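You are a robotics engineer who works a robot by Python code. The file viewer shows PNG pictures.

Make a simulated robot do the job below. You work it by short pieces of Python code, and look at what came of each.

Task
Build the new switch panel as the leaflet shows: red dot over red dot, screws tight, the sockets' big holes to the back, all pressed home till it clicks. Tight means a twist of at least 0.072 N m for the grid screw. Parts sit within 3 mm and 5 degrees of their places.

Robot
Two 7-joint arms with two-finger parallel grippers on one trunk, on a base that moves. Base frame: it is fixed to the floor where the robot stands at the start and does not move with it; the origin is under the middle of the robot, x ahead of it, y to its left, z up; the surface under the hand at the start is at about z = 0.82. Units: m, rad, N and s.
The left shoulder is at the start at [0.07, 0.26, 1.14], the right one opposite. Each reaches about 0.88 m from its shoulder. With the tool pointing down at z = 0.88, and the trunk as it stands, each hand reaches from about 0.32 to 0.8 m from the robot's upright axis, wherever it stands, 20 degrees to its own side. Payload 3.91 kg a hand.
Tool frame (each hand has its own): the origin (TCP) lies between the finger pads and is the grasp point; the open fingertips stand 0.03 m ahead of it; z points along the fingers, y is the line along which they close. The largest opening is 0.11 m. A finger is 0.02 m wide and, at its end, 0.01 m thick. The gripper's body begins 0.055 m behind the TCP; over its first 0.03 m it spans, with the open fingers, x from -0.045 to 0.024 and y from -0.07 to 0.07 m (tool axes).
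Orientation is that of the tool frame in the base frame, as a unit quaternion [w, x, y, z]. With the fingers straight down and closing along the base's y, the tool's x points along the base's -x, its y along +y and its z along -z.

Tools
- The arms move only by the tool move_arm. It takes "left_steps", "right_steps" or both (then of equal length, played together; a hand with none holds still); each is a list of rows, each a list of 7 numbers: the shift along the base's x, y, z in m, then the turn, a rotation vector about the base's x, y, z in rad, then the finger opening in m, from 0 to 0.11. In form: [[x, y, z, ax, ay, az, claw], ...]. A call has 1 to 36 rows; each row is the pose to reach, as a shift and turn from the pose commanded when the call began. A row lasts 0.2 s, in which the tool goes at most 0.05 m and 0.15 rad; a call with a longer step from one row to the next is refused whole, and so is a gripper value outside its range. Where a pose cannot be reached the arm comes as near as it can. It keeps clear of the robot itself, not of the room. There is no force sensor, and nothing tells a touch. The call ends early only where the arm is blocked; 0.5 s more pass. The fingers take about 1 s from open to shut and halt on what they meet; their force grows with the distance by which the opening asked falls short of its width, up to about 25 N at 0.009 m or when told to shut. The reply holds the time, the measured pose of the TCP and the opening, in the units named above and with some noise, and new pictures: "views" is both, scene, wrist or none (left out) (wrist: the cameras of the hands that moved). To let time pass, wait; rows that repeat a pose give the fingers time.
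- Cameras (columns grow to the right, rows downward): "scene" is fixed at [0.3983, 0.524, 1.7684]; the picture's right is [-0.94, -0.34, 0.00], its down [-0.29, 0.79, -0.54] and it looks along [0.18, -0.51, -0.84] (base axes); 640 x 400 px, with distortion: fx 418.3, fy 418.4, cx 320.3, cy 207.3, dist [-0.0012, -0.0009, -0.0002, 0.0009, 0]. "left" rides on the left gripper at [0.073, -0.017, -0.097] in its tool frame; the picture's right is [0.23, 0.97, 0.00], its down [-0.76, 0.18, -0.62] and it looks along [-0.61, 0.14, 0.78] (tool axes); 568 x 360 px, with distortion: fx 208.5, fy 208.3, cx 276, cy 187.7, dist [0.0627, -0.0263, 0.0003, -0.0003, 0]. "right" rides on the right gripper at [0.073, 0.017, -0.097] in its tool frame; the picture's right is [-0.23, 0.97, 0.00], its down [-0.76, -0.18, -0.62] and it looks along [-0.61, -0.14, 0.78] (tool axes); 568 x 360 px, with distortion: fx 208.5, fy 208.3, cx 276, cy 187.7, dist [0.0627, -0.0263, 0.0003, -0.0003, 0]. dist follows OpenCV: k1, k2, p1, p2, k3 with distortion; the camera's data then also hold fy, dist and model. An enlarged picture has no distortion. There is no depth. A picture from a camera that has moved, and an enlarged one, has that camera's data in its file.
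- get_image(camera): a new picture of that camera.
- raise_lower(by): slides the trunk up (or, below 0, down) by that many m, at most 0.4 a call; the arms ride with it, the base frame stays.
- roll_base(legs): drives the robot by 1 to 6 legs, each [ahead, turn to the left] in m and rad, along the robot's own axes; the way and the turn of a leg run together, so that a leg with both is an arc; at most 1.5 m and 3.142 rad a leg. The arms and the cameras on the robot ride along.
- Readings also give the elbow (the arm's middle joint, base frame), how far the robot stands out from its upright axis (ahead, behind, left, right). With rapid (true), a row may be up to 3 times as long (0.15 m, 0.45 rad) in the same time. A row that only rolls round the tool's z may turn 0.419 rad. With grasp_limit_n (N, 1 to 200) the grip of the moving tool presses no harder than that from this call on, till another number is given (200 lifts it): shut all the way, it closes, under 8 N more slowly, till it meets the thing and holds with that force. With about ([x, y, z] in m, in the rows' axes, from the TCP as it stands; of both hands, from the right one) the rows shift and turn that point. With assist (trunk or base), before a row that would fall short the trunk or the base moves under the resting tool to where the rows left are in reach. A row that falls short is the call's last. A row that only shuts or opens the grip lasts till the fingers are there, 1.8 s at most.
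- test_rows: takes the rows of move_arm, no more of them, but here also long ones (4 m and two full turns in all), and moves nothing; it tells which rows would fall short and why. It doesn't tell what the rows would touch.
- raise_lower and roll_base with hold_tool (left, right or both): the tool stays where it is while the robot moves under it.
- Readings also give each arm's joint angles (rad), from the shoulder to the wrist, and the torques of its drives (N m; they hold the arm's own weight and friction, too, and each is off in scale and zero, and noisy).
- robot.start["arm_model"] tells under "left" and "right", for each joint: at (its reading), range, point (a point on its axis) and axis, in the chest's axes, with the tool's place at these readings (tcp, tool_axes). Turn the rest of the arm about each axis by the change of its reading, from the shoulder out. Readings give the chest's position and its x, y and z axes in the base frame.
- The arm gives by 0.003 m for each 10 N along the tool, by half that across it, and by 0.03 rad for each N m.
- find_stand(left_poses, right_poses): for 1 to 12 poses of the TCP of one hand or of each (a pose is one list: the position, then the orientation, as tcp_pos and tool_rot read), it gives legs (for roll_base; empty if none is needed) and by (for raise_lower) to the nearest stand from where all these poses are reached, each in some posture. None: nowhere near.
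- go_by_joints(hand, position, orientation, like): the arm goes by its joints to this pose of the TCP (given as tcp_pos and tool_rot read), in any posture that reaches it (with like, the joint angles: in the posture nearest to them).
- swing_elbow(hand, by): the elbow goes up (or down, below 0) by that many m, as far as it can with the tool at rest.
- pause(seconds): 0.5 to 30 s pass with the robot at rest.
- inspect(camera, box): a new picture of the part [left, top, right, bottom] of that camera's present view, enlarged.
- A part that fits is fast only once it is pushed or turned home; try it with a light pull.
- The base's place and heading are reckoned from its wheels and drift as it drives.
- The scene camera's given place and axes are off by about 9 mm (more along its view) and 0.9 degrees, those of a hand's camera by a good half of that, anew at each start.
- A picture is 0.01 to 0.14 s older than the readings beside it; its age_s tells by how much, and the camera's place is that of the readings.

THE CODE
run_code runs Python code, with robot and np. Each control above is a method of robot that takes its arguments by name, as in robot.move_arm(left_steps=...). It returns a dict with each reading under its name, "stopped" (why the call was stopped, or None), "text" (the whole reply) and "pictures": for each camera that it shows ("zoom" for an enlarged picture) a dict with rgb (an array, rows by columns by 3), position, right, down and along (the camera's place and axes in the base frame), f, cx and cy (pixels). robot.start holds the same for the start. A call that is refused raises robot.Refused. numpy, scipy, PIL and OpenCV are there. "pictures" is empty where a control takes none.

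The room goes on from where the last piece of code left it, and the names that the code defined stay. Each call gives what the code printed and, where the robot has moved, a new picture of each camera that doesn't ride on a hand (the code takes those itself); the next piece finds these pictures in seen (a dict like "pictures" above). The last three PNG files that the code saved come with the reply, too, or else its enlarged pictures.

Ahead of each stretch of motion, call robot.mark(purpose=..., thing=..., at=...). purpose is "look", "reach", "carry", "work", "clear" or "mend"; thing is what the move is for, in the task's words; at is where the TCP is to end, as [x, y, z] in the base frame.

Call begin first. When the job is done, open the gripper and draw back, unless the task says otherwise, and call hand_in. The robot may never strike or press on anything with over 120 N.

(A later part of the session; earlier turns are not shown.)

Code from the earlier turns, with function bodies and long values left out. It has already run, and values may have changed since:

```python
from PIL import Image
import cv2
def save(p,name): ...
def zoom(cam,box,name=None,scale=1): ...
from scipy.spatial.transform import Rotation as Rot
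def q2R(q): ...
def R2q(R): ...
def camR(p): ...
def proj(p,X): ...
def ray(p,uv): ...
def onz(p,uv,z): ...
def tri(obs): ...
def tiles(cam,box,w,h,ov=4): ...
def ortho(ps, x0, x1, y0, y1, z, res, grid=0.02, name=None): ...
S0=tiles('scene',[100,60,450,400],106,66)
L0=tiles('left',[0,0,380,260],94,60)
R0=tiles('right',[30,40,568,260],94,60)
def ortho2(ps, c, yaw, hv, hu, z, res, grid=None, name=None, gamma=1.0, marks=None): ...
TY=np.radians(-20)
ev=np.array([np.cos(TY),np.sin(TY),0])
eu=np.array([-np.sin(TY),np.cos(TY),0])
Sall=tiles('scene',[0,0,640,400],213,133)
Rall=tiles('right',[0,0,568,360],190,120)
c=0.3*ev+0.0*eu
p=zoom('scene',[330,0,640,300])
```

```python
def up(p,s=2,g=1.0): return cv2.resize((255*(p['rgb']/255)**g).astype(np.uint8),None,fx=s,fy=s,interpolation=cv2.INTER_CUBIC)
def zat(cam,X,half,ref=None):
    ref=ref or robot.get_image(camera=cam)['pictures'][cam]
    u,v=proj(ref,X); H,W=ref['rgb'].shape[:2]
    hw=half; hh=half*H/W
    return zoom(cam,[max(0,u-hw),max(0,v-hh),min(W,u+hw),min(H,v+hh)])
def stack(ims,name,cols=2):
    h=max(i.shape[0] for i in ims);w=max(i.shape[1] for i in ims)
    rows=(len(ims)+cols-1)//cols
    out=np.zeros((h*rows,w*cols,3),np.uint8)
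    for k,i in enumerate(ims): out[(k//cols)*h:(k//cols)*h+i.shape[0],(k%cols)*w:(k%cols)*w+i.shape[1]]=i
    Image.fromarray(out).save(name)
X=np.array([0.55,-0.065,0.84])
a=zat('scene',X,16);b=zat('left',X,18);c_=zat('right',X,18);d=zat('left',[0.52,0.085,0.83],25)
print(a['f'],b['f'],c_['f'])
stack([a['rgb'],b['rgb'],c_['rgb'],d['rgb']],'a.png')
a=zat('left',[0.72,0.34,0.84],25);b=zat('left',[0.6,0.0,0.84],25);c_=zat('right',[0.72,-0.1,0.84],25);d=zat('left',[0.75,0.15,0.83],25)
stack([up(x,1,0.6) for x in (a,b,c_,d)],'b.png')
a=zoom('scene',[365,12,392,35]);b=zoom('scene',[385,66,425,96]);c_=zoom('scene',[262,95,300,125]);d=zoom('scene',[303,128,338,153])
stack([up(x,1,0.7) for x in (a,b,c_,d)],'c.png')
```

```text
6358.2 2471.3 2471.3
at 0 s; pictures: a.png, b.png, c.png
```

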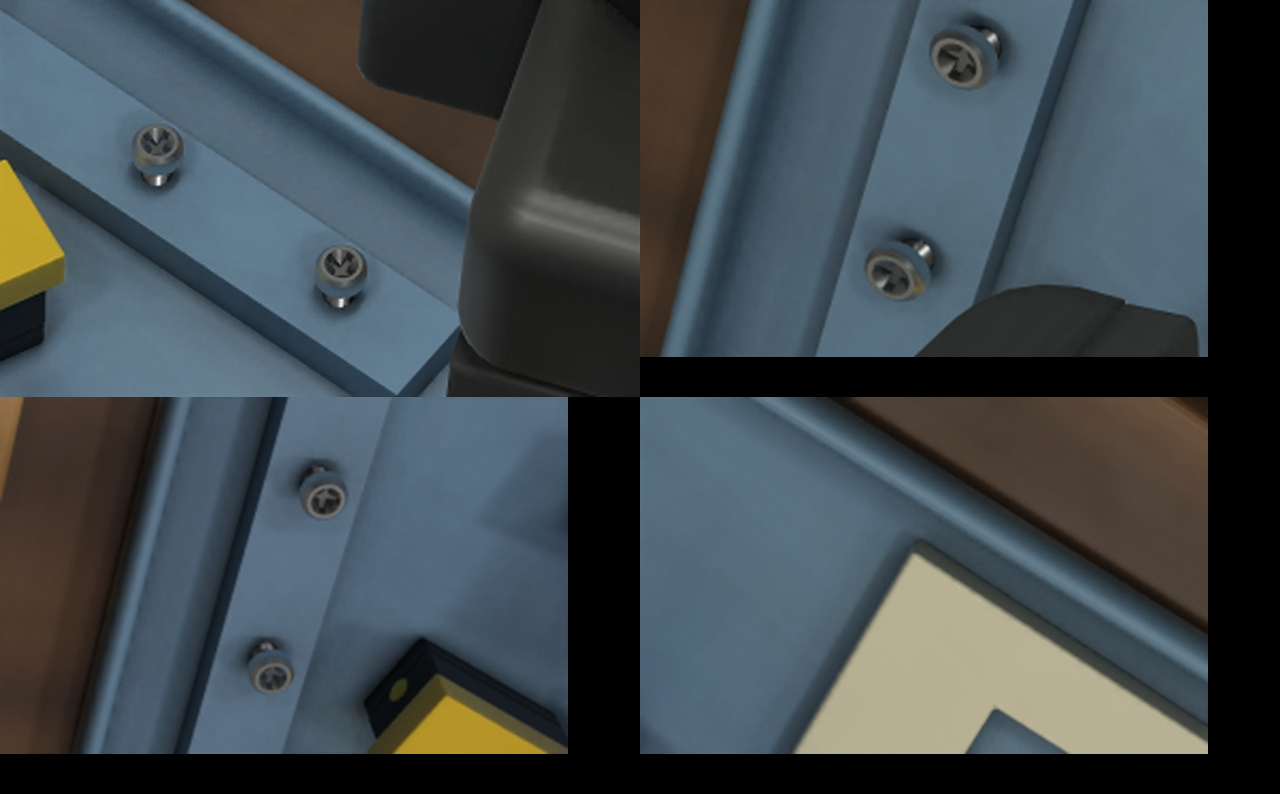

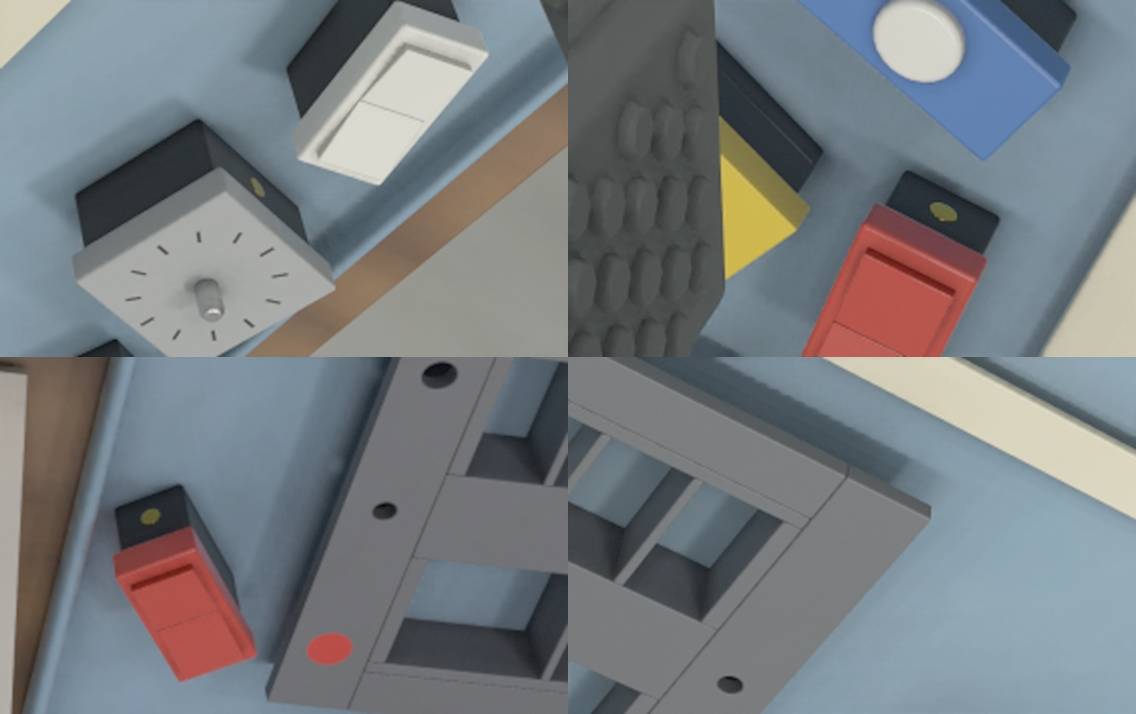

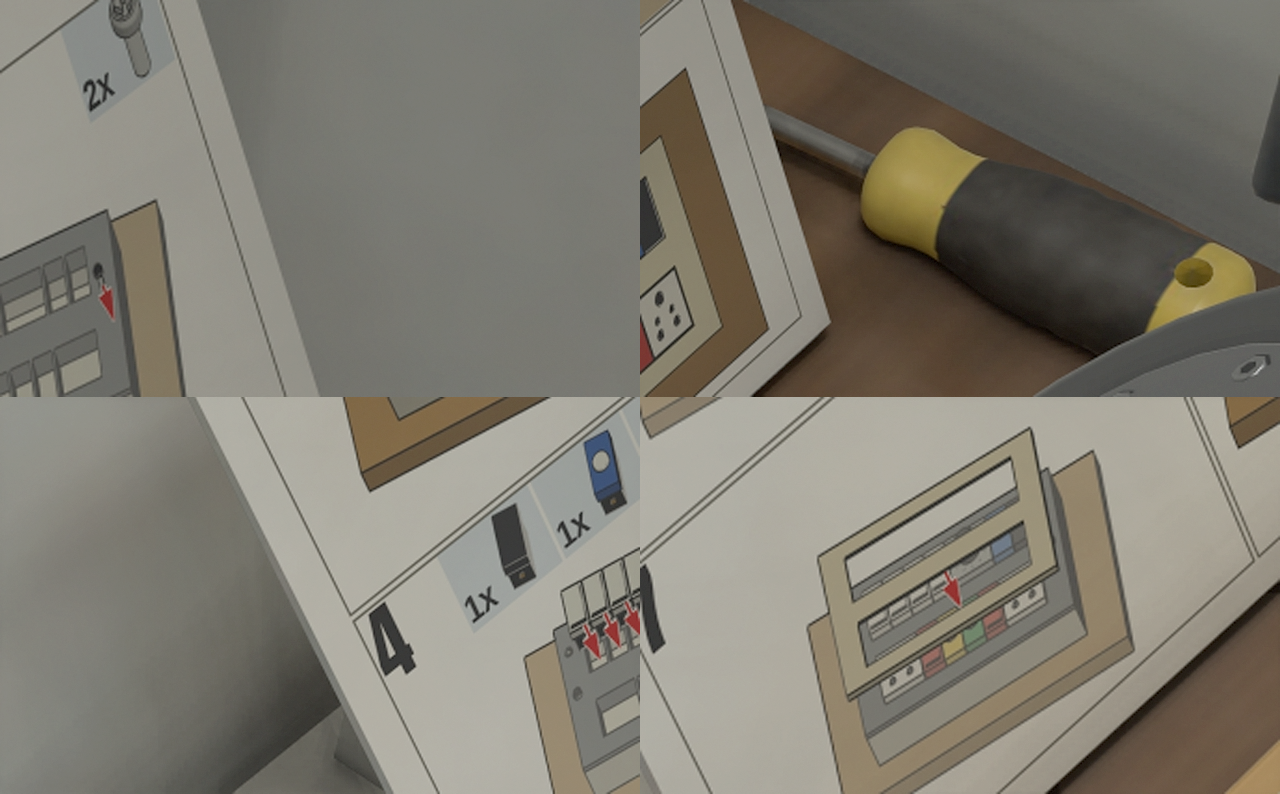

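```python
for i in range(4):
    r=robot.get_image(camera='left'); p=r['pictures']['left']
    print(list(r.keys()) if i==0 else '',p['position'],p['along'],p['age_s'])
print(r['text'])
t=robot.test_rows(left_steps=[[0.1,0,-0.1,0,0,0,0.1]]); print(t['text']); print(t.keys())
import os; print(os.listdir('.'), os.cpu_count())
```

```text
['stopped', 'text', 'taken', 'pictures'] [0.366  0.1129 1.242 ] [ 0.6058  0.1413 -0.783 ] 0.037
 [0.366  0.1129 1.242 ] [ 0.6058  0.1413 -0.783 ] 0.037
 [0.366  0.1129 1.242 ] [ 0.6058  0.1413 -0.783 ] 0.037
 [0.366  0.1129 1.242 ] [ 0.6058  0.1413 -0.783 ] 0.037
taken
left hand would fall short: row 1 (row 1: joint 3, 7 at its end (1 is at the shoulder); short by 0.056 m and 0.0 rad; another posture of the arm reaches the last pose; with assist the robot looks for a place from which the rows are in reach)
dict_keys(['stopped', 'text', 'left hand would fall short', 'pictures'])
['now.json', '.link', 'leaf.png', '.new', 'a.png', '.mark', 'c.png', '.shown', 'printed.txt', 'left.png', 'pics', 'b.png', 'right.png'] 2
at 0 s; pictures: scene
```

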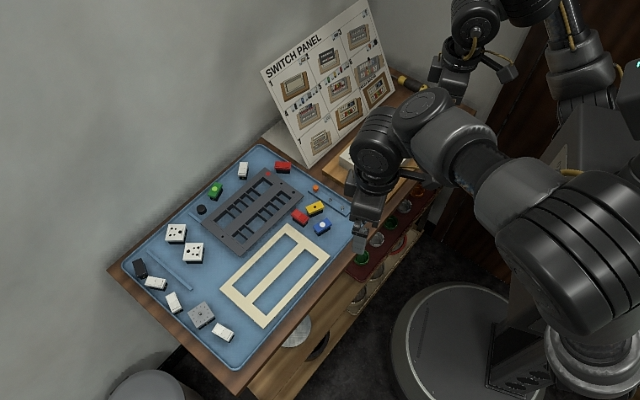

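```python
AM=robot.start['arm_model']
def rotv(a,t):
    a=np.asarray(a,float);a=a/np.linalg.norm(a);K=np.array([[0,-a[2],a[1]],[a[2],0,-a[0]],[-a[1],a[0],0]])
    return np.eye(3)+np.sin(t)*K+(1-np.cos(t))*K@K
def Rz(t): return np.array([[np.cos(t),-np.sin(t),0],[np.sin(t),np.cos(t),0],[0,0,1]])
def fk(h,q):
    m=AM[h];R=np.eye(3);t=np.zeros(3);pts=[];axs=[]
    for i in range(7):
        p=np.array(m['point'][i]);a=np.array(m['axis'][i])
        pts.append(R@p+t);axs.append(R@a)
        Ri=rotv(a,q[i]-m['at'][i]);ti=p-Ri@p
        t=R@ti+t;R=R@Ri
    return R@np.array(m['tcp'])+t,R@np.array(m['tool_axes']).T,np.array(pts),np.array(axs)
RD=np.diag([-1.,1,-1])
def Rtool(psi): return Rz(psi)@RD
def ik(h,p,R,q0,iters=120,w=0.3):
    rg=np.array(AM[h]['range']);q=np.clip(np.array(q0,float),rg[:,0],rg[:,1]);mid=rg.mean(1);hf=(rg[:,1]-rg[:,0])/2
    for k in range(iters):
        x,Rr,pts,axs=fk(h,q)
        e=np.r_[p-x,Rot.from_matrix(R@Rr.T).as_rotvec()]
        J=np.vstack([np.cross(axs,x-pts).T,axs.T])
        Jp=J.T@np.linalg.inv(J@J.T+1e-4*np.eye(6))
        s=(q-mid)/hf; g=-w*s**7/hf*(k<iters-15)
        dq=Jp@e+(np.eye(7)-Jp@J)@g
        dq*=min(1,0.3/max(1e-9,np.abs(dq).max()))
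        q=np.clip(q+dq,rg[:,0],rg[:,1])
    x,Rr,pts,axs=fk(h,q)
    return q,np.linalg.norm(p-x)+0.1*np.linalg.norm(Rot.from_matrix(R@Rr.T).as_rotvec()),np.minimum(q-rg[:,0],rg[:,1]-q),pts
def TW(u,v,z): return u*eu+v*ev+np.array([0,0,z])
def UV(X): X=np.asarray(X); return np.array([X[:2]@eu[:2],X[:2]@ev[:2]])
def chestpose(X,psi,u0,v0,hd,cz):
    b=TW(u0,v0,cz);return Rz(-hd)@(X-b),Rtool(psi-hd)
tg={'black':(0.585,0.80,0.875),'sock':(0.465,0.81,0.875),'green':(0.31,0.83,0.875),'wh':(0.21,0.82,0.875),'whN':(0.563,0.535,0.875),'blue':(0.21,0.54,0.875),'boxL':(0.02,0.555,0.91),'boxRb':(-0.17,0.59,0.91),'boxRf':(-0.17,0.52,0.91),'scrR':(-0.2,0.555,0.91),'boxHi':(-0.17,0.55,0.99)}
qL0=np.array(AM['left']['at'])
for (u0,v0,hd,cz) in [(0.04,0.10,-40,1.138),(0.04,0.10,-40,1.05),(0.1,0.1,-20,1.138),(0.1,0.1,-20,1.05),(0.1,0.1,-35,1.0)]:
    print('stand',u0,v0,hd,cz)
    for n,(u,v,z) in tg.items():
        p,R=chestpose(TW(u,v,z),np.radians(160),u0,v0,np.radians(hd),cz)
        q0=qL0.copy();q0[6]=0
        q,e,mg,pts=ik('left',p,R,q0,60)
        print('  %6s e=%.3f'%(n,e),np.round(q,2),'mg %.2f'%mg.min(),'elb',np.round(pts[3],2))
```

```text
stand 0.04 0.1 -40 1.138
   black e=0.000 [ 1.73  0.92 -2.54  0.45 -1.23  0.79 -1.59] mg 0.03 elb [0.32 0.55 0.01]
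    sock e=0.000 [ 1.86  0.97 -2.25  0.96 -1.29  0.38 -1.23] mg 0.18 elb [0.3  0.56 0.05]
   green e=0.000 [ 1.83  0.75 -2.22  1.1  -1.24  0.38 -0.86] mg 0.23 elb [0.36 0.5  0.06]
      wh e=0.000 [ 1.83  0.6  -2.19  1.19 -1.2   0.37 -0.63] mg 0.26 elb [0.39 0.45 0.07]
     whN e=0.000 [ 0.61  1.95 -1.03  1.99 -1.1   0.13 -1.05] mg 0.36 elb [0.02 0.62 0.1 ]
    blue e=0.000 [ 1.99  0.83 -2.18  2.47 -1.17 -0.05  0.32] mg 0.04 elb [0.33 0.52 0.1 ]
    boxL e=0.000 [ 2.    0.31 -2.05  2.13 -1.07  0.18  0.54] mg 0.39 elb [0.41 0.35 0.14]
   boxRb e=0.000 [ 1.92 -0.15 -2.05  1.37 -1.11  0.44  0.32] mg 0.25 elb [0.42 0.18 0.11]
   boxRf e=0.000 [ 1.95 -0.17 -1.98  1.59 -1.09  0.36  0.56] mg 0.23 elb [0.42 0.17 0.12]
    scrR e=0.000 [ 1.92 -0.24 -2.02  1.35 -1.12  0.44  0.39] mg 0.16 elb [0.41 0.14 0.11]
   boxHi e=0.000 [ 2.12 -0.15 -2.    1.51 -1.08  0.57  0.47] mg 0.25 elb [0.39 0.17 0.18]
stand 0.04 0.1 -40 1.05
   black e=0.127 [ 1.98  0.85 -2.57  0.47 -1.34  0.99 -1.67] mg 0.00 elb [0.32 0.53 0.08]
    sock e=0.000 [ 2.1   0.9  -2.46  0.95 -1.38  0.52 -1.26] mg 0.08 elb [0.3  0.55 0.1 ]
   green e=0.000 [ 2.05  0.7  -2.37  1.11 -1.3   0.53 -0.88] mg 0.17 elb [0.35 0.49 0.12]
      wh e=0.000 [ 2.03  0.56 -2.32  1.2  -1.25  0.53 -0.64] mg 0.21 elb [0.38 0.44 0.13]
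     whN e=0.000 [ 0.41  2.16 -0.8   2.02 -1.06  0.35 -1.02] mg 0.41 elb [0.01 0.59 0.18]
    blue e=0.000 [ 2.29  0.84 -2.17  2.51 -1.19  0.25  0.35] mg 0.01 elb [0.28 0.53 0.17]
    boxL e=0.000 [ 2.22  0.33 -2.01  2.12 -1.07  0.41  0.54] mg 0.39 elb [0.37 0.36 0.21]
   boxRb e=0.000 [ 2.12 -0.16 -2.07  1.37 -1.1   0.64  0.33] mg 0.24 elb [0.39 0.17 0.18]
   boxRf e=0.000 [ 2.16 -0.16 -1.96  1.59 -1.06  0.57  0.56] mg 0.24 elb [0.38 0.17 0.19]
    scrR e=0.000 [ 2.12 -0.24 -2.03  1.35 -1.09  0.65  0.4 ] mg 0.16 elb [0.38 0.14 0.18]
   boxHi e=0.000 [ 2.31 -0.17 -2.03  1.43 -1.07  0.8   0.41] mg 0.23 elb [0.35 0.17 0.24]
stand 0.1 0.1 -20 1.138
   black e=0.146 [ 1.68  0.31 -2.57  0.39 -0.75  1.19 -1.  ] mg 0.00 elb [0.44 0.36 0.01]
    sock e=0.044 [ 1.68  0.16 -2.57  0.45 -1.02  0.99 -1.04] mg 0.00 elb [0.45 0.3  0.01]
   green e=0.101 [ 1.69 -0.09 -2.57  0.45 -0.8   1.11 -0.62] mg 0.00 elb [0.45 0.21 0.02]
      wh e=0.117 [ 1.69 -0.24 -2.57  0.45 -0.71  1.15 -0.39] mg 0.00 elb [0.43 0.15 0.02]
     whN e=0.000 [ 2.03  1.12 -2.22  1.96 -1.29  0.09 -0.78] mg 0.18 elb [0.25 0.59 0.07]
    blue e=0.000 [ 1.91  0.23 -2.05  2.05 -1.07  0.12  0.2 ] mg 0.40 elb [0.43 0.32 0.11]
    boxL e=0.000 [ 1.94 -0.24 -1.96  1.55 -1.1   0.37  0.23] mg 0.16 elb [0.41 0.14 0.12]
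   boxRb e=0.255 [ 1.97 -0.4  -2.4   0.83 -0.76  0.91  0.32] mg 0.00 elb [0.39 0.09 0.11]
   boxRf e=0.218 [ 1.95 -0.4  -2.03  0.97 -1.09  0.63  0.22] mg 0.00 elb [0.39 0.09 0.11]
    scrR e=0.283 [ 2.   -0.4  -2.31  0.86 -0.81  0.86  0.36] mg 0.00 elb [0.39 0.09 0.12]
   boxHi e=0.216 [ 2.22 -0.4  -2.25  0.97 -0.72  0.99  0.42] mg 0.00 elb [0.35 0.09 0.19]
stand 0.1 0.1 -20 1.05
   black e=0.198 [ 1.89  0.3  -2.57  0.51 -0.82  1.28 -1.05] mg 0.00 elb [0.43 0.36 0.09]
    sock e=0.098 [ 1.86  0.15 -2.57  0.55 -1.04  1.12 -1.03] mg 0.00 elb [0.44 0.3  0.08]
   green e=0.126 [ 1.86 -0.09 -2.57  0.54 -0.82  1.22 -0.62] mg 0.00 elb [0.44 0.21 0.08]
      wh e=0.127 [ 1.86 -0.24 -2.57  0.53 -0.72  1.25 -0.39] mg 0.00 elb [0.43 0.15 0.08]
     whN e=0.000 [ 2.35  1.06 -2.37  1.98 -1.35  0.29 -0.77] mg 0.11 elb [0.23 0.58 0.13]
    blue e=0.000 [ 2.13  0.25 -2.01  2.08 -1.06  0.33  0.22] mg 0.41 elb [0.39 0.33 0.19]
    boxL e=0.000 [ 2.16 -0.22 -1.94  1.55 -1.07  0.58  0.24] mg 0.18 elb [0.38 0.15 0.19]
   boxRb e=0.235 [ 2.2  -0.4  -2.45  0.86 -0.48  1.11  0.52] mg 0.00 elb [0.36 0.09 0.18]
   boxRf e=0.201 [ 2.26 -0.4  -2.13  1.04 -0.81  0.93  0.42] mg 0.00 elb [0.34 0.09 0.2 ]
    scrR e=0.261 [ 2.25 -0.4  -2.36  0.9  -0.51  1.08  0.58] mg 0.00 elb [0.35 0.09 0.2 ]
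   boxHi e=0.202 [ 2.43 -0.4  -2.36  0.94 -0.33  1.23  0.69] mg 0.00 elb [0.31 0.09 0.24]
stand 0.1 0.1 -35 1.0
   black e=0.078 [ 2.02  0.66 -2.57  0.52 -1.46  0.94 -1.61] mg 0.00 elb [0.36 0.48 0.11]
    sock e=0.000 [ 2.12  0.64 -2.51  0.95 -1.35  0.69 -1.13] mg 0.05 elb [0.35 0.47 0.14]
   green e=0.000 [ 2.06  0.38 -2.46  0.94 -1.28  0.76 -0.84] mg 0.11 elb [0.4  0.38 0.15]
      wh e=0.000 [ 2.04  0.22 -2.42  0.94 -1.24  0.8  -0.65] mg 0.14 elb [0.41 0.32 0.15]
     whN e=0.250 [ 2.97  1.5  -2.23  2.18 -1.47  0.47 -0.83] mg 0.00 elb [0.1  0.64 0.05]
    blue e=0.000 [ 2.31  0.57 -2.04  2.33 -1.12  0.42  0.4 ] mg 0.18 elb [0.33 0.44 0.21]
    boxL e=0.000 [ 2.29  0.08 -1.98  1.83 -1.05  0.61  0.45] mg 0.41 elb [0.36 0.26 0.24]
   boxRb e=0.064 [ 2.24 -0.4  -2.36  0.95 -0.83  1.09  0.35] mg 0.00 elb [0.35 0.09 0.19]
   boxRf e=0.034 [ 2.27 -0.4  -2.06  1.15 -1.03  0.89  0.39] mg 0.00 elb [0.34 0.09 0.21]
    scrR e=0.101 [ 2.27 -0.4  -2.34  0.97 -0.74  1.1   0.49] mg 0.00 elb [0.34 0.09 0.2 ]
   boxHi e=0.055 [ 2.45 -0.4  -2.35  1.03 -0.66  1.24  0.52] mg 0.00 elb [0.3  0.09 0.25]
at 0 s; pictures: none, as the robot has not moved
```

```python
lib=r'''
from scipy.ndimage import map_coordinates, gaussian_filter1d
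VIEWS={}
def mosaic(ts,f,lim):
    # one undistorted picture from enlarged tiles; lim = normalized x0,y0,x1,y1
    x0,y0,x1,y1=lim;W=int((x1-x0)*f);H=int((y1-y0)*f);cx=-x0*f;cy=-y0*f
    acc=np.zeros((H,W,3),np.float32);wt=np.zeros((H,W),np.float32)
    for p in ts:
        h,w=p['rgb'].shape[:2];s=f/p['f']
        a=max(0,int(-p['cx']*s+cx));b=min(W,int((w-p['cx'])*s+cx)+1);c=max(0,int(-p['cy']*s+cy));d=min(H,int((h-p['cy'])*s+cy)+1)
        if b<=a or d<=c: continue
        U,V=np.meshgrid(((np.arange(a,b)-cx)/s+p['cx']).astype(np.float32),((np.arange(c,d)-cy)/s+p['cy']).astype(np.float32))
        m=np.clip(np.minimum(np.minimum(U-1,w-2-U),np.minimum(V-1,h-2-V)),0,12)
        acc[c:d,a:b]+=cv2.remap(p['rgb'],U,V,cv2.INTER_CUBIC)*m[...,None];wt[c:d,a:b]+=m
    q={k:ts[0][k] for k in ('position','right','down','along')}
    q.update(rgb=(acc/np.maximum(wt,1e-6)[...,None]).clip(0,255).astype(np.uint8),f=f,cx=cx,cy=cy,ok=wt>0)
    return q
def tlim(ts):
    return [min(-p['cx']/p['f'] for p in ts),min(-p['cy']/p['f'] for p in ts),max((p['rgb'].shape[1]-p['cx'])/p['f'] for p in ts),max((p['rgb'].shape[0]-p['cy'])/p['f'] for p in ts)]
def addview(name,cam,ts,f,st,epoch):
    q=mosaic(ts,f,tlim(ts));q.update(cam=cam,name=name,epoch=epoch,R0=camR(q),t0=np.array(q['position']))
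    if cam!='scene': q.update(tcp=np.array(st[cam+'_tcp_pos']),Rt=q2R(st[cam+'_tool_rot']),grip=st[cam+'_grip_width'],q=np.array(st[cam+'_joint angles']))
    VIEWS[name]=q;setp('v_'+name,np.zeros(6),[VS_T]*3+[VS_R]*3 if cam!='scene' else 1e-7)
    return q
P={};PRI={};FIX=set()
VS_T=0.0003;VS_R=0.0012
def setp(n,v,s):
    v=np.atleast_1d(np.array(v,float));P[n]=v.copy();PRI[n]=(v.copy(),np.ones_like(v)*s)
def rv(r): return cv2.Rodrigues(np.asarray(r,float))[0]
def toolpose(v,P):
    e=P['v_'+v['name']];R=rv(e[3:])@v['Rt'];t=v['tcp']+e[:3]
    d=P['ep%d'%v['epoch']];return Rz(d[2])@R,Rz(d[2])@t+[d[0],d[1],0]
def campose(v,P):
    c=P['c_'+v['cam']];R=v['R0']@rv(c[3:6]);t=v['t0']+v['R0']@c[:3]
    if v['cam']!='scene':
        e=P['v_'+v['name']];E=rv(e[3:]);R=E@R;t=v['tcp']+e[:3]+E@(t-v['tcp'])
        d=P['ep%d'%v['epoch']];R=Rz(d[2])@R;t=Rz(d[2])@t+[d[0],d[1],0]
    return R,t,c[6:9]
def vproj(v,X,P_=None):
    R,t,k=campose(v,P_ or P);Y=(np.asarray(X)-t)@R
    return (Y[...,:2]/Y[...,2:3]*(1+k[0])+k[1:3])*v['f']+[v['cx'],v['cy']]
def vpic(v):
    if isinstance(v,str): v=VIEWS[v]
    R,t,k=campose(v,P)
    return dict(rgb=v['rgb'],position=t,right=R[:,0],down=R[:,1],along=R[:,2],f=v['f']*(1+k[0]),cx=v['cx']+k[1]*v['f'],cy=v['cy']+k[2]*v['f'])
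MODELS={}   # name -> (deps, fun(P,view)->(dict of segments (2x3) / points (1x3)))
OBS={}      # (view,model) -> {feature:(pixels, sigma)}
def resid(key,P):
    v=VIEWS[key[0]];F=MODELS[key[1]][1](P,v);ob=OBS[key];ks=list(ob)
    X=np.array([[F[k][0],F[k][-1]] for k in ks]);uv=vproj(v,X,P)
    O=np.array([[ob[k][0][0],ob[k][0][-1]] for k in ks]);sg=np.array([ob[k][1] for k in ks])
    isl=np.array([len(ob[k][0])==2 for k in ks])
    d=uv[:,1]-uv[:,0];n=np.stack([-d[:,1],d[:,0]],1)/(np.linalg.norm(d,axis=1,keepdims=True)+1e-12)
    r=np.where(isl[:,None],((O-uv[:,:1])*n[:,None]).sum(2),O[:,0]-uv[:,0])
    return (r/sg[:,None]).ravel()
def deps(key):
    v=VIEWS[key[0]];d=list(MODELS[key[1]][0])+['c_'+v['cam']]
    if v['cam']!='scene': d+=['v_'+key[0],'ep%d'%v['epoch']]
    return d
COV={}
def solve(keys=None,free=None,iters=6,verbose=True,hub=2.0):
    keys=[k for k in (keys or OBS) if OBS.get(k)]
    names=sorted({n for k in keys for n in deps(k)}-FIX)
    if free is not None: names=[n for n in names if n in free]
    keys=[k for k in keys if set(deps(k))&set(names)]
    off={};N=0
    for n in names: off[n]=N;N+=len(P[n])
    for it in range(iters):
        H=np.zeros((N,N));g=np.zeros(N)
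        for n in names:
            m,s=PRI[n];i=np.arange(off[n],off[n]+len(m));H[i,i]+=1/s**2;g[i]+=(P[n]-m)/s**2
        for k in keys:
            r=resid(k,P);w=1/(1+(r/hub)**2) if it>0 else np.minimum(1,hub/np.maximum(abs(r),1e-9));idx=[];J=[]
            for n in deps(k):
                if n not in off: continue
                for j in range(len(P[n])):
                    if PRI[n][1][j]<2e-7: continue
                    o=P[n][j];P[n][j]=o+1e-6;J.append((resid(k,P)-r)/1e-6);P[n][j]=o;idx.append(off[n]+j)
            if not idx: continue
            J=np.array(J);H[np.ix_(idx,idx)]+=(J*w)@J.T;g[idx]+=(J*w)@r
        s=1/np.sqrt(np.diag(H));Ci=np.linalg.inv(H*s*s[:,None])*s*s[:,None];dx=-Ci@g
        for n in names: P[n]+=dx[off[n]:off[n]+len(P[n])]
        if np.abs(dx).max()<2e-6: break
    for n in names: COV[n]=np.sqrt(np.diag(Ci)[off[n]:off[n]+len(P[n])])
    if verbose:
        print(' '.join('%s/%s:%d,%.1f'%(k[0],k[1],len(OBS[k]),np.median(abs(resid(k,P)))*1.48) for k in keys))
def show(*ns):
    for n in ns: print(n,np.round(P[n]*1000,2),'+-',np.round(COV.get(n,P[n]*0)*1000,2))
def find_edge(v,A,B,search,trim=0.12,minG=2.5,pol=0):
    a,b=vproj(v,np.array([A,B]));L=np.linalg.norm(b-a)
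    if L<12: return None
    t=(b-a)/L;n=np.array([-t[1],t[0]]);tr=min(max(trim*L,3),25)
    s=np.arange(tr,L-tr,1.0);o=np.arange(-search-3,search+3.01,0.5)
    Hh,Ww=v['ok'].shape;c=a+s[:,None]*t
    keep=(c[:,0]>search+5)&(c[:,0]<Ww-search-5)&(c[:,1]>search+5)&(c[:,1]<Hh-search-5)
    s=s[keep];c=c[keep]
    if len(s)<6: return None
    G=(c[:,None]+o[None,:,None]*n).astype(np.float32)
    bad=~v['ok'][G[...,1].astype(int),G[...,0].astype(int)].all(1)
    if 'mask' in v: bad|=v['mask'][G[...,1].astype(int),G[...,0].astype(int)].any(1)
    I=cv2.remap(v['rgb'],G[...,0],G[...,1],cv2.INTER_LINEAR).astype(float)
    m=max(6,min(24,len(s)//5));k=len(s)//m;pts=[]
    for i in range(k):
        if bad[i*m:(i+1)*m].any(): continue
        pr=I[i*m:(i+1)*m].mean(0);d=gaussian_filter1d(pr,1.6,axis=0,order=1)*2;gm=np.linalg.norm(d,axis=1)/1.73
        if pol: gm=gm*(np.sign(d.sum(1))==pol)
        pk=[j for j in range(6,len(o)-6) if gm[j]>=gm[j-1] and gm[j]>gm[j+1] and gm[j]>minG]
        if not pk: continue
        j=max(pk,key=lambda j:np.sqrt(gm[j])*np.exp(-0.5*(o[j]/(0.8*search))**2))
        dj=0.5*(gm[j-1]-gm[j+1])/(gm[j-1]-2*gm[j]+gm[j+1])
        pts.append((s[i*m:(i+1)*m].mean(),o[j]+0.5*dj))
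    if len(pts)<min(k,2) or not pts: return None
    pts=np.array(pts)
    if len(pts)<3:
        if np.ptp(pts[:,1])>1.0: return None
        return np.array([a+(pts[:,0].mean()+x)*t+pts[:,1].mean()*n for x in (-1,1)]),len(pts)
    best=None;rs=np.random.RandomState(0)
    for _ in range(40):
        i,j=rs.choice(len(pts),2,replace=False);sl=(pts[j,1]-pts[i,1])/(pts[j,0]-pts[i,0])
        if abs(sl)>0.2: continue
        inl=abs(pts[:,1]-pts[i,1]-sl*(pts[:,0]-pts[i,0]))<0.6
        if best is None or inl.sum()>best.sum(): best=inl
    if best is None or best.sum()<max(3,0.5*len(pts)): return None
    pts=pts[best];co=np.polyfit(pts[:,0],pts[:,1],1);mu=pts[:,0].mean();sd=pts[:,0].std()*1.3
    return np.array([a+x*t+np.polyval(co,x)*n for x in (mu-sd,mu+sd)]),len(pts)
def find_circle(v,C,r,search,nrm=(0,0,1),arc=None):
    nrm=np.array(nrm,float);e1=np.cross(nrm,[0,1,0.01]);e1/=np.linalg.norm(e1);e2=np.cross(nrm,e1)
    th=np.linspace(0,2*np.pi,48,endpoint=False);c0=vproj(v,C)
    pts=vproj(v,C+r*(np.cos(th)[:,None]*e1+np.sin(th)[:,None]*e2))
    Hh,Ww=v['ok'].shape
    if pts.min()<search+6 or pts[:,0].max()>Ww-search-6 or pts[:,1].max()>Hh-search-6: return None
    if not v['ok'][int(c0[1]),int(c0[0])] or ('mask' in v and v['mask'][int(c0[1]),int(c0[0])]): return None
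    tg=np.roll(pts,-1,0)-np.roll(pts,1,0);n=np.stack([-tg[:,1],tg[:,0]],1);n/=np.linalg.norm(n,axis=1,keepdims=True)
    n*=np.sign(((pts-c0)*n).sum(1))[:,None];rp=np.linalg.norm(pts-c0,axis=1).mean()
    sh=np.zeros(2);dr=0
    for it in range(4):
        sr=min(max(search/(1+it),2),0.85*rp);o=np.arange(-sr-2,sr+2.01,0.5)
        G=(pts[:,None]+sh+(o[None,:,None]+dr)*n[:,None]).astype(np.float32)
        I=cv2.remap(v['rgb'],G[...,0],G[...,1],cv2.INTER_LINEAR).astype(float)
        gm=np.linalg.norm(gaussian_filter1d(I,1.6,axis=1,order=1),axis=2)
        j=gm[:,3:-3].argmax(1)+3;i=np.arange(48);den=gm[i,j-1]-2*gm[i,j]+gm[i,j+1]
        d=o[j]+0.5*np.clip(0.5*(gm[i,j-1]-gm[i,j+1])/np.where(abs(den)<1e-9,-1e-9,den),-1,1)
        A=np.c_[n,np.ones(48)];w=np.ones(48)
        for _ in range(6):
            x=np.linalg.lstsq(A*w[:,None],d*w,rcond=None)[0];e=d-A@x;w=1/np.sqrt(1+(e/0.5)**2)
        sh+=x[:2];dr+=x[2]
    if (abs(e)<0.8).mean()<0.6 or abs(dr)>0.35*rp: return None
    return np.array([c0+sh]),r*(1+dr/rp)
RADII={}
def detect(vn,mn,search,only=None,skip=(),sig=0.5,minG=2.5):
    v=VIEWS[vn];F=MODELS[mn][1](P,v);ob={};R,t,_=campose(v,P)
    for k,X in F.items():
        if (only and not any(k.startswith(o) for o in only)) or any(k.startswith(s) for s in skip): continue
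        if ((np.array(X)-t)@R[:,2]).min()<0.02: continue
        if len(X)==2:
            e=find_edge(v,X[0],X[1],search,minG=minG)
            if e: ob[k]=(e[0],sig*(1 if e[1]>=3 else 1.5))
        elif (mn,k) in RADII or k in RADII:
            e=find_circle(v,X[0],RADII.get((mn,k),RADII.get(k)),search)
            if e: ob[k]=(e[0],sig,e[1])
    OBS[(vn,mn)]=ob;return ob
def overlay(vn,mns,name=None,box=None,scale=None,gamma=0.75,maxw=1100,maxh=800,obs=True,pad=30):
    v=VIEWS[vn];Fs={m:MODELS[m][1](P,v) for m in mns};Hh,Ww=v['ok'].shape
    if box is None:
        uv=np.concatenate([vproj(v,np.array(X)) for F in Fs.values() for X in F.values()])
        box=[max(0,uv[:,0].min()-pad),max(0,uv[:,1].min()-pad),min(Ww,uv[:,0].max()+pad),min(Hh,uv[:,1].max()+pad)]
    x0,y0,x1,y1=[int(b) for b in box];x0=max(x0,0);y0=max(y0,0);s=scale or min(maxw/(x1-x0),maxh/(y1-y0),4)
    im=(255*(v['rgb'][y0:y1,x0:x1]/255)**gamma).astype(np.uint8)
    im=cv2.resize(im,None,fx=s,fy=s,interpolation=cv2.INTER_CUBIC if s>1 else cv2.INTER_AREA)
    T=lambda u:tuple(int(round(x*16)) for x in ((np.array(u)-[x0,y0]+0.5)*s-0.5))
    for m,F in Fs.items():
        for k,X in F.items():
            uv=vproj(v,np.array(X))
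            if abs(uv).max()>2e4: continue
            if len(X)==2: cv2.line(im,T(uv[0]),T(uv[1]),(255,0,255),1,cv2.LINE_AA,4)
            else: cv2.circle(im,T(uv[0]),24,(255,0,255),1,cv2.LINE_AA,4)
        if obs:
            for k,o in OBS.get((vn,m),{}).items():
                for u in o[0]: cv2.circle(im,T(u),28,(0,255,0),-1,cv2.LINE_AA,4)
    if name: Image.fromarray(im).save(name)
    return im
def rect(F,pre,u0,u1,v0,v1,z):
    # local axes: x = to the back (v), y = to the left (u)
    F[pre+'f']=[[v0,u0,z],[v0,u1,z]];F[pre+'b']=[[v1,u0,z],[v1,u1,z]];F[pre+'r']=[[v0,u0,z],[v1,u0,z]];F[pre+'l']=[[v0,u1,z],[v1,u1,z]]
def place(F,R,t): return {k:np.array(X,float)@R.T+t for k,X in F.items()}
'''
open('lib1.py','w').write(lib); exec(lib)
setp('c_scene',np.zeros(9),[0.006,0.006,0.009,0.012,0.012,0.012,0.003,0.002,0.002])
for h in('left','right'): setp('c_'+h,np.zeros(9),[0.003,0.003,0.005,0.007,0.007,0.007,0.003,0.002,0.002])
setp('ep0',np.zeros(3),1e-7)
ST=robot.start
addview('S0','scene',S0,2500,ST,0);addview('L0','left',L0,1100,ST,0);addview('R0','right',R0,1100,ST,0)
for n,v in VIEWS.items(): print(n,v['rgb'].shape)
# rough points read off the top-down pictures (pixel column,row at z=0.83)
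def o2(col,row): return np.array([0.85-row*0.001,0.75-col*0.001,0.83])
rough={'cv1':{'S0':(494,100),'L0':(499,109),'R0':(505,109)},'cv2':{'S0':(715,182),'L0':(722,196)},'cv3':{'S0':(666,319),'L0':(668,334),'R0':(671,330)},'cv4':{'S0':(443,237),'L0':(445,247),'R0':(453,243)},
'gdot':{'S0':(847,72),'R0':(845,77)},'gh1':{'S0':(828,120),'R0':(826,126)},'gpin':{'S0':(812,162),'R0':(809,169)},'gh2':{'S0':(623,43),'L0':(625,45)},
'bdot':{'L0':(949,376),'R0':(908,362)},'wdot':{'L0':(884,375),'R0':(873,368)},'bh1':{'L0':(969,321),'R0':(928,309)},'bpin':{'L0':(989,271),'R0':(946,260)},
'yh':{'S0':(787,234),'R0':(775,235)},'blu':{'S0':(743,270),'L0':(741,278)},'s1':{'S0':(811,304),'L0':(813,319),'R0':(805,314)},'s2':{'S0':(822,266),'L0':(827,280),'R0':(819,274)},
'wc':{'S0':(912,210),'L0':(919,222),'R0':(908,219)},'bc':{'S0':(975,239),'L0':(986,238),'R0':(945,228)},'reg':{'S0':(427,86),'L0':(406,73),'R0':(401,70)}}
for n,o in rough.items():
    X,_=tri([(vpic(vn),vproj(VIEWS[vn],o2(*c))) for vn,c in o.items()])
    setp('p_'+n,X,0.05);MODELS['p_'+n]=(['p_'+n],lambda P,v,n=n:{'p':[P['p_'+n]]})
    for vn,c in o.items(): OBS[(vn,'p_'+n)]={'p':(np.array([vproj(VIEWS[vn],o2(*c))]),3.0)}
solve(verbose=False)
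show('c_scene','c_left','c_right')
for n in rough: print(n,P['p_'+n],UV(P['p_'+n]))
```

```text
S0 (2035, 2098, 3)
L0 (1390, 2040, 3)
R0 (1169, 2822, 3)
c_scene [ 1.44 -0.12 -4.59 -1.86 10.74 14.86 -0.51 -0.31 -0.02] +- [5.3  5.31 7.53 5.54 5.93 5.56 2.94 1.98 1.98]
c_left [-0.25 -0.    7.19 -0.3   0.17 -1.06  1.18  0.12  0.02] +- [2.55 2.54 3.6  5.68 5.43 4.77 2.94 1.96 1.97]
c_right [-0.52  0.22 -3.01  0.61  3.31 -3.77 -0.56  0.15  0.03] +- [2.72 2.56 3.68 5.58 5.39 4.79 2.94 1.98 1.97]
cv1 [0.7428 0.2513 0.8275] [0.4902 0.612 ]
cv2 [0.657  0.0296 0.8265] [0.2525 0.6073]
cv3 [0.5195 0.0826 0.8278] [0.2553 0.4599]
cv4 [0.6067 0.3046 0.8263] [0.4937 0.4659]
gdot [ 0.7582 -0.0932  0.8439] [0.1717 0.7444]
gh1 [ 0.7117 -0.0747  0.8424] [0.1732 0.6944]
gpin [ 0.6705 -0.0584  0.8418] [0.1745 0.65  ]
gh2 [0.7928 0.1256 0.8399] [0.3892 0.702 ]
bdot [ 0.4632 -0.1528  0.8842] [0.0148 0.4875]
wdot [ 0.4751 -0.1219  0.8432] [0.0479 0.4881]
bh1 [ 0.5105 -0.1703  0.8836] [0.0145 0.5379]
bpin [ 0.5523 -0.1856  0.8858] [0.0145 0.5825]
yh [ 0.5981 -0.0272  0.8512] [0.179  0.5713]
blu [0.5634 0.0166 0.851 ] [0.2083 0.5237]
s1 [ 0.5295 -0.0552  0.8408] [0.1293 0.5164]
s2 [ 0.5677 -0.0686  0.8401] [0.1297 0.5569]
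wc [ 0.621  -0.1553  0.8432] [0.0665 0.6366]
bc [ 0.5822 -0.1852  0.8832] [0.025  0.6104]
reg [0.7471 0.3249 0.8582] [0.5609 0.5909]
at 0 s; pictures: none, as the robot has not moved
```

```python
gc=(P['p_gh1']+P['p_gh2'])/2; gy=np.arctan2(*(P['p_gh2']-P['p_gh1'])[[1,0]])-np.pi/2
print(gc,np.degrees(gy))
ortho2(vpic('S0'),gc,gy,0.085,0.135,0.8415,0.00025,0.02,'a.png',gamma=0.6)
bc=P['p_bh1']-0.108*eu
ortho2(vpic('R0'),bc,TY,0.085,0.135,0.884,0.00025,0.02,'b.png',gamma=0.8);
```

```text
[0.7523 0.0255 0.8412] -22.029501752991322
at 0 s; pictures: a.png, b.png
```

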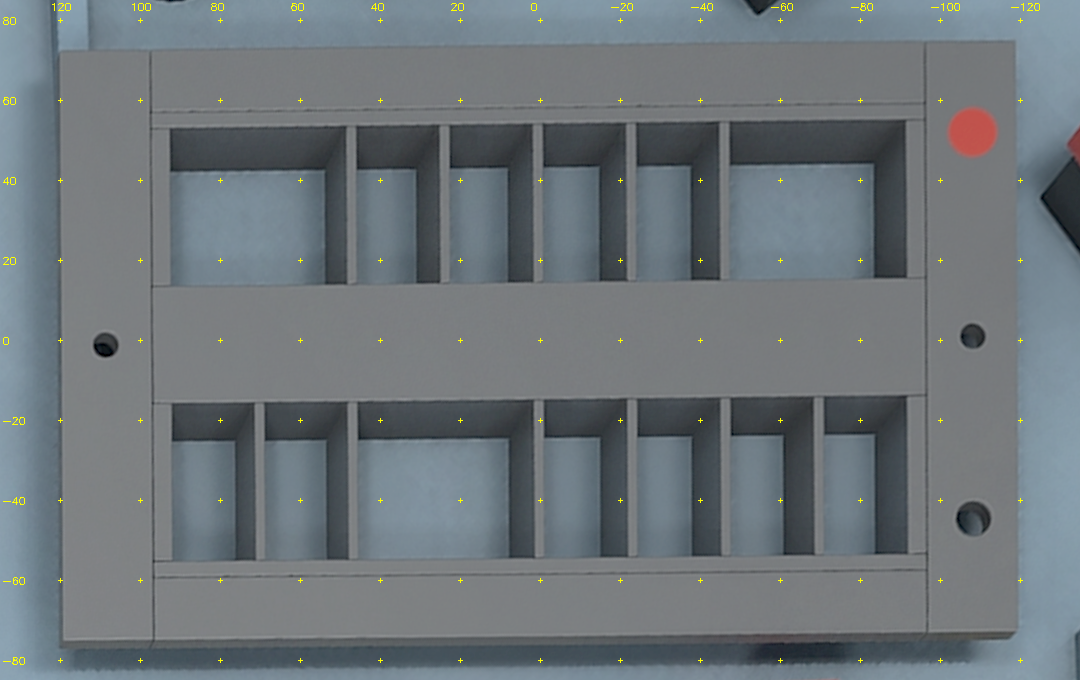

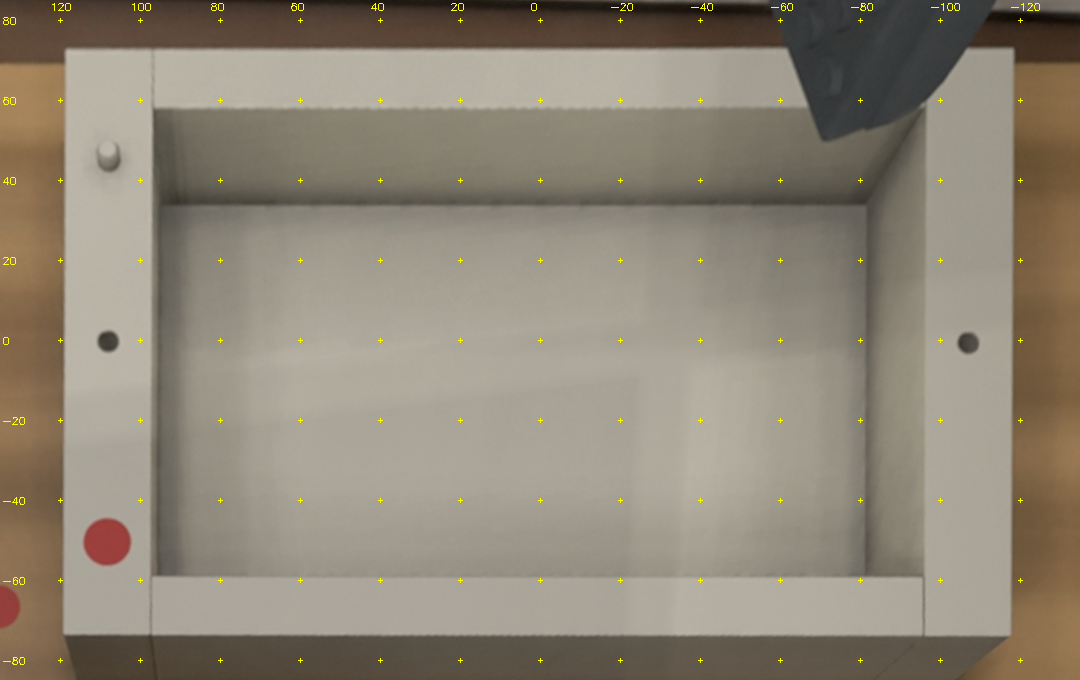

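```python
lib2=r'''
def pose6(p): return rv([p[4],p[5],0])@Rz(p[3]),p[:3]
ROWB=[(4,3),(3,2),(2,1),(1,0),(0,-2),(-2,-3),(-3,-4)];ROWF=[(4,2),(2,1),(1,0),(0,-1),(-1,-2),(-2,-4)]
def grid_local(P,cam=None):
    hl,hw,pt,rib,xi,xo,hy,px,dx,dep,fl=P['gd'];F={}
    rect(F,'o',-hl,hl,-hw,hw,0)
    for nm,row,(a,b) in(('B',ROWB,(xi,xo)),('F',ROWF,(-xo,-xi))):
        for i,(l,r) in enumerate(row): rect(F,'w%s%d'%(nm,i),r*pt+rib/2,l*pt-rib/2,a,b,0)
    F['ghL']=[[0,hy,0]];F['ghR']=[[0,-hy,0]];F['gpin']=[[px,hy,0]];F['gdot']=[[dx,hy,0]]
    return F
RADII.update(ghL=0.003,ghR=0.003,gpin=0.0042,gdot=0.006,bhL=0.0025,bhR=0.0025,bdot=0.006,wdot=0.0055)
def box_local(P):
    hl,hw,il,iw,dep,hb=P['bd'];hy,px,dx=P['gd'][6:9];F={}
    rect(F,'o',-hl,hl,-hw,hw,0);rect(F,'i',-il,il,-iw,iw,0)
    F['bhL']=[[0,hy,0]];F['bhR']=[[0,-hy,0]];F['bdot']=[[dx,hy,0]]
    u0,u1,v0,v1,wx,wy=P['wd'];rect(F,'W',u0,u1,v0,v1,-hb);F['wdot']=[[wx,wy,-hb]]
    return F
def cover_local(P):
    hl,hw,il,xi,xo,th=P['cd'];F={}
    rect(F,'o',-hl,hl,-hw,hw,0);rect(F,'wB',-il,il,xi,xo,0);rect(F,'wF',-il,il,-xo,-xi,0)
    return F
def static(name,local,dims): MODELS[name]=([name]+dims,lambda P,v:place(local(P),*pose6(P[name])))
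def gripmask(v,extra=()):
    R,t=toolpose(v,P);g=v['grip']/2;m=np.zeros(v['ok'].shape,np.uint8)
    bx=[(-0.013,0.013,s*(g-0.002),s*(g+0.014),-0.01,0.033) for s in(1,-1)]+[(-0.016,0.016,s*(g-0.002),s*(g+0.022),-0.056,-0.008) for s in(1,-1)]+[(-0.045,0.026,-0.072,0.072,-0.08,-0.052)]+list(extra)
    for b in bx:
        X=np.array([[x,y,z] for x in b[0:2] for y in b[2:4] for z in b[4:6]])@R.T+t
        Rc,tc,_=campose(v,P);d=(X-tc)@Rc[:,2];X=X+np.maximum(0.004-d,0)[:,None]*Rc[:,2]
        uv=np.clip(vproj(v,X),-3e4,3e4);cv2.fillConvexPoly(m,cv2.convexHull(uv.astype(np.int32)),1)
    v['mask']=m>0
'''
open('lib2.py','w').write(lib2); exec(lib2)
setp('gd',[0.119,0.0737,0.0231,0.0024,0.0147,0.054,0.108,0.0455,-0.050,0.017,0.004],0.003)
setp('bd',[0.1185,0.0733,0.0965,0.0585,0.04,0.040],0.004)
setp('wd',[-0.16,0.16,-0.1,0.1,-0.05,0.141],0.01)
setp('cd',[0.119,0.073,0.093,0.011,0.057,0.004],0.003)
PS=[0.02,0.02,0.02,0.1,0.003,0.003]
setp('grid0',[*gc,np.radians(-21.4+180),0,0],PS);static('grid0',grid_local,['gd'])
setp('box',[*(P['p_bh1']-0.1075*eu),TY,0,0],PS);static('box',box_local,['bd','gd','wd'])
cc=np.mean([P['p_cv%d'%i] for i in(1,2,3,4)],0)
setp('cover0',[*cc,np.radians(-21.2),0,0],PS);static('cover0',cover_local,['cd'])
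for n in('L0','R0'): gripmask(VIEWS[n])
m=np.zeros(VIEWS['S0']['ok'].shape,bool);VIEWS['S0']['mask']=m
ims=[]
for vn,mn in[('R0','box'),('L0','cover0'),('S0','grid0'),('L0','grid0')]:
    ims.append(overlay(vn,[mn],maxw=640,maxh=420))
stack(ims,'a.png')
```

```text
at 0 s; pictures: a.png
```

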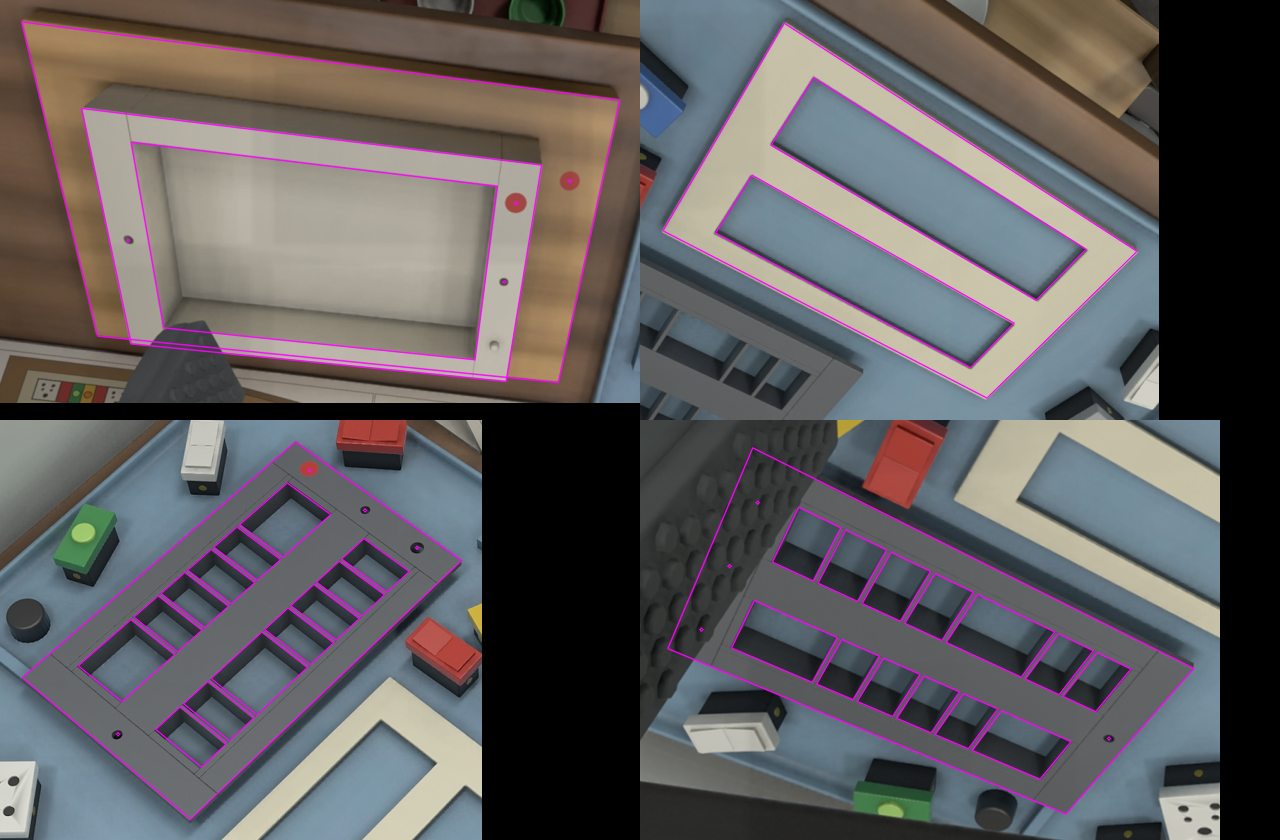

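```python
for sr in(6,3):
    for vn in('S0','L0','R0'):
        detect(vn,'grid0',sr);detect(vn,'cover0',sr)
        if vn!='S0': detect(vn,'box',sr,skip=('Wb',))
    solve()
show('c_scene','c_left','c_right','gd','bd','wd','cd','grid0','box','cover0')
c=0.65*ev+0.36*eu
ortho2(vpic('S0'),c,TY,0.22,0.28,0.851,0.0005,0.02,'a.png',gamma=0.8);
```

```text
S0/p_cv1:1,0.5 L0/p_cv1:1,0.3 R0/p_cv1:1,0.5 S0/p_cv2:1,0.0 L0/p_cv2:1,0.0 S0/p_cv3:1,0.7 L0/p_cv3:1,0.7 R0/p_cv3:1,0.5 S0/p_cv4:1,0.1 L0/p_cv4:1,0.4 R0/p_cv4:1,0.2 S0/p_gdot:1,0.1 R0/p_gdot:1,0.2 S0/p_gh1:1,0.1 R0/p_gh1:1,0.1 S0/p_gpin:1,0.1 R0/p_gpin:1,0.1 S0/p_gh2:1,0.0 L0/p_gh2:1,0.0 L0/p_bdot:1,0.2 R0/p_bdot:1,0.2 L0/p_wdot:1,0.0 R0/p_wdot:1,0.0 L0/p_bh1:1,0.1 R0/p_bh1:1,0.2 L0/p_bpin:1,0.0 R0/p_bpin:1,0.0 S0/p_yh:1,0.2 R0/p_yh:1,0.2 S0/p_blu:1,0.3 L0/p_blu:1,0.3 S0/p_s1:1,1.0 L0/p_s1:1,0.3 R0/p_s1:1,0.5 S0/p_s2:1,0.3 L0/p_s2:1,0.5 R0/p_s2:1,0.5 S0/p_wc:1,0.2 L0/p_wc:1,0.2 R0/p_wc:1,0.1 S0/p_bc:1,0.4 L0/p_bc:1,0.3 R0/p_bc:1,0.2 S0/p_reg:1,0.1 L0/p_reg:1,0.5 R0/p_reg:1,0.4 S0/grid0:60,0.3 S0/cover0:12,0.2 L0/grid0:42,0.4 L0/cover0:12,0.3 L0/box:11,0.7 R0/grid0:20,0.5 R0/cover0:4,0.2 R0/box:15,0.4
S0/p_cv1:1,0.4 L0/p_cv1:1,0.2 R0/p_cv1:1,0.5 S0/p_cv2:1,0.1 L0/p_cv2:1,0.0 S0/p_cv3:1,0.7 L0/p_cv3:1,0.7 R0/p_cv3:1,0.5 S0/p_cv4:1,0.1 L0/p_cv4:1,0.4 R0/p_cv4:1,0.2 S0/p_gdot:1,0.2 R0/p_gdot:1,0.2 S0/p_gh1:1,0.1 R0/p_gh1:1,0.1 S0/p_gpin:1,0.1 R0/p_gpin:1,0.1 S0/p_gh2:1,0.0 L0/p_gh2:1,0.0 L0/p_bdot:1,0.2 R0/p_bdot:1,0.2 L0/p_wdot:1,0.0 R0/p_wdot:1,0.0 L0/p_bh1:1,0.1 R0/p_bh1:1,0.2 L0/p_bpin:1,0.0 R0/p_bpin:1,0.0 S0/p_yh:1,0.2 R0/p_yh:1,0.2 S0/p_blu:1,0.3 L0/p_blu:1,0.3 S0/p_s1:1,1.0 L0/p_s1:1,0.3 R0/p_s1:1,0.5 S0/p_s2:1,0.2 L0/p_s2:1,0.4 R0/p_s2:1,0.5 S0/p_wc:1,0.2 L0/p_wc:1,0.2 R0/p_wc:1,0.2 S0/p_bc:1,0.4 L0/p_bc:1,0.3 R0/p_bc:1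,0.2 S0/p_reg:1,0.1 L0/p_reg:1,0.5 R0/p_reg:1,0.4 S0/grid0:60,0.2 S0/cover0:12,0.2 L0/grid0:44,0.4 L0/cover0:12,0.3 L0/box:11,0.7 R0/grid0:20,0.5 R0/cover0:4,0.2 R0/box:15,0.4
c_scene [  2.64  -8.33  -3.31 -11.15   8.75  12.35   1.1   -0.49   0.79] +- [3.7  2.87 5.48 2.78 3.82 3.92 2.78 1.84 1.88]
c_left [ 1.22 -0.7   8.74 -1.49  0.1  -0.9   1.03  0.04 -0.08] +- [2.12 2.03 3.05 2.76 3.29 3.57 2.31 1.6  1.7 ]
c_right [-0.24  0.32 -2.79  2.41  4.73 -2.29 -0.05  0.11  0.15] +- [2.28 2.09 3.16 2.78 3.22 3.58 2.59 1.34 1.78]
gd [118.98  73.54  23.2    2.29  14.55  54.01 107.96  45.34 -50.37  17.     4.  ] +- [0.76 0.51 0.15 0.05 0.11 0.37 0.69 0.37 0.35 3.   3.  ]
bd [119.07  73.62  97.09  58.95  40.    40.28] +- [0.76 0.49 0.63 0.39 4.   0.43]
wd [-160.75  160.99 -100.94  100.    -50.19  141.2 ] +- [ 1.08  1.04  0.67 10.    0.39  0.92]
cd [118.82  73.48  93.49  11.14  57.57   4.  ] +- [0.76 0.49 0.6  0.11 0.38 3.  ]
grid0 [ 752.42   27.16  840.43 2766.91   -0.68   -1.1 ] +- [3.7  2.76 3.83 4.3  1.89 2.25]
box [ 473.97 -270.64  881.12 -352.66   -0.67    1.1 ] +- [3.02 2.9  3.61 4.36 2.13 2.37]
cover0 [ 630.84  168.44  828.44 -373.38   -1.16   -0.37] +- [3.22 2.63 3.84 4.27 2.   2.35]
at 0 s; pictures: a.png
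```

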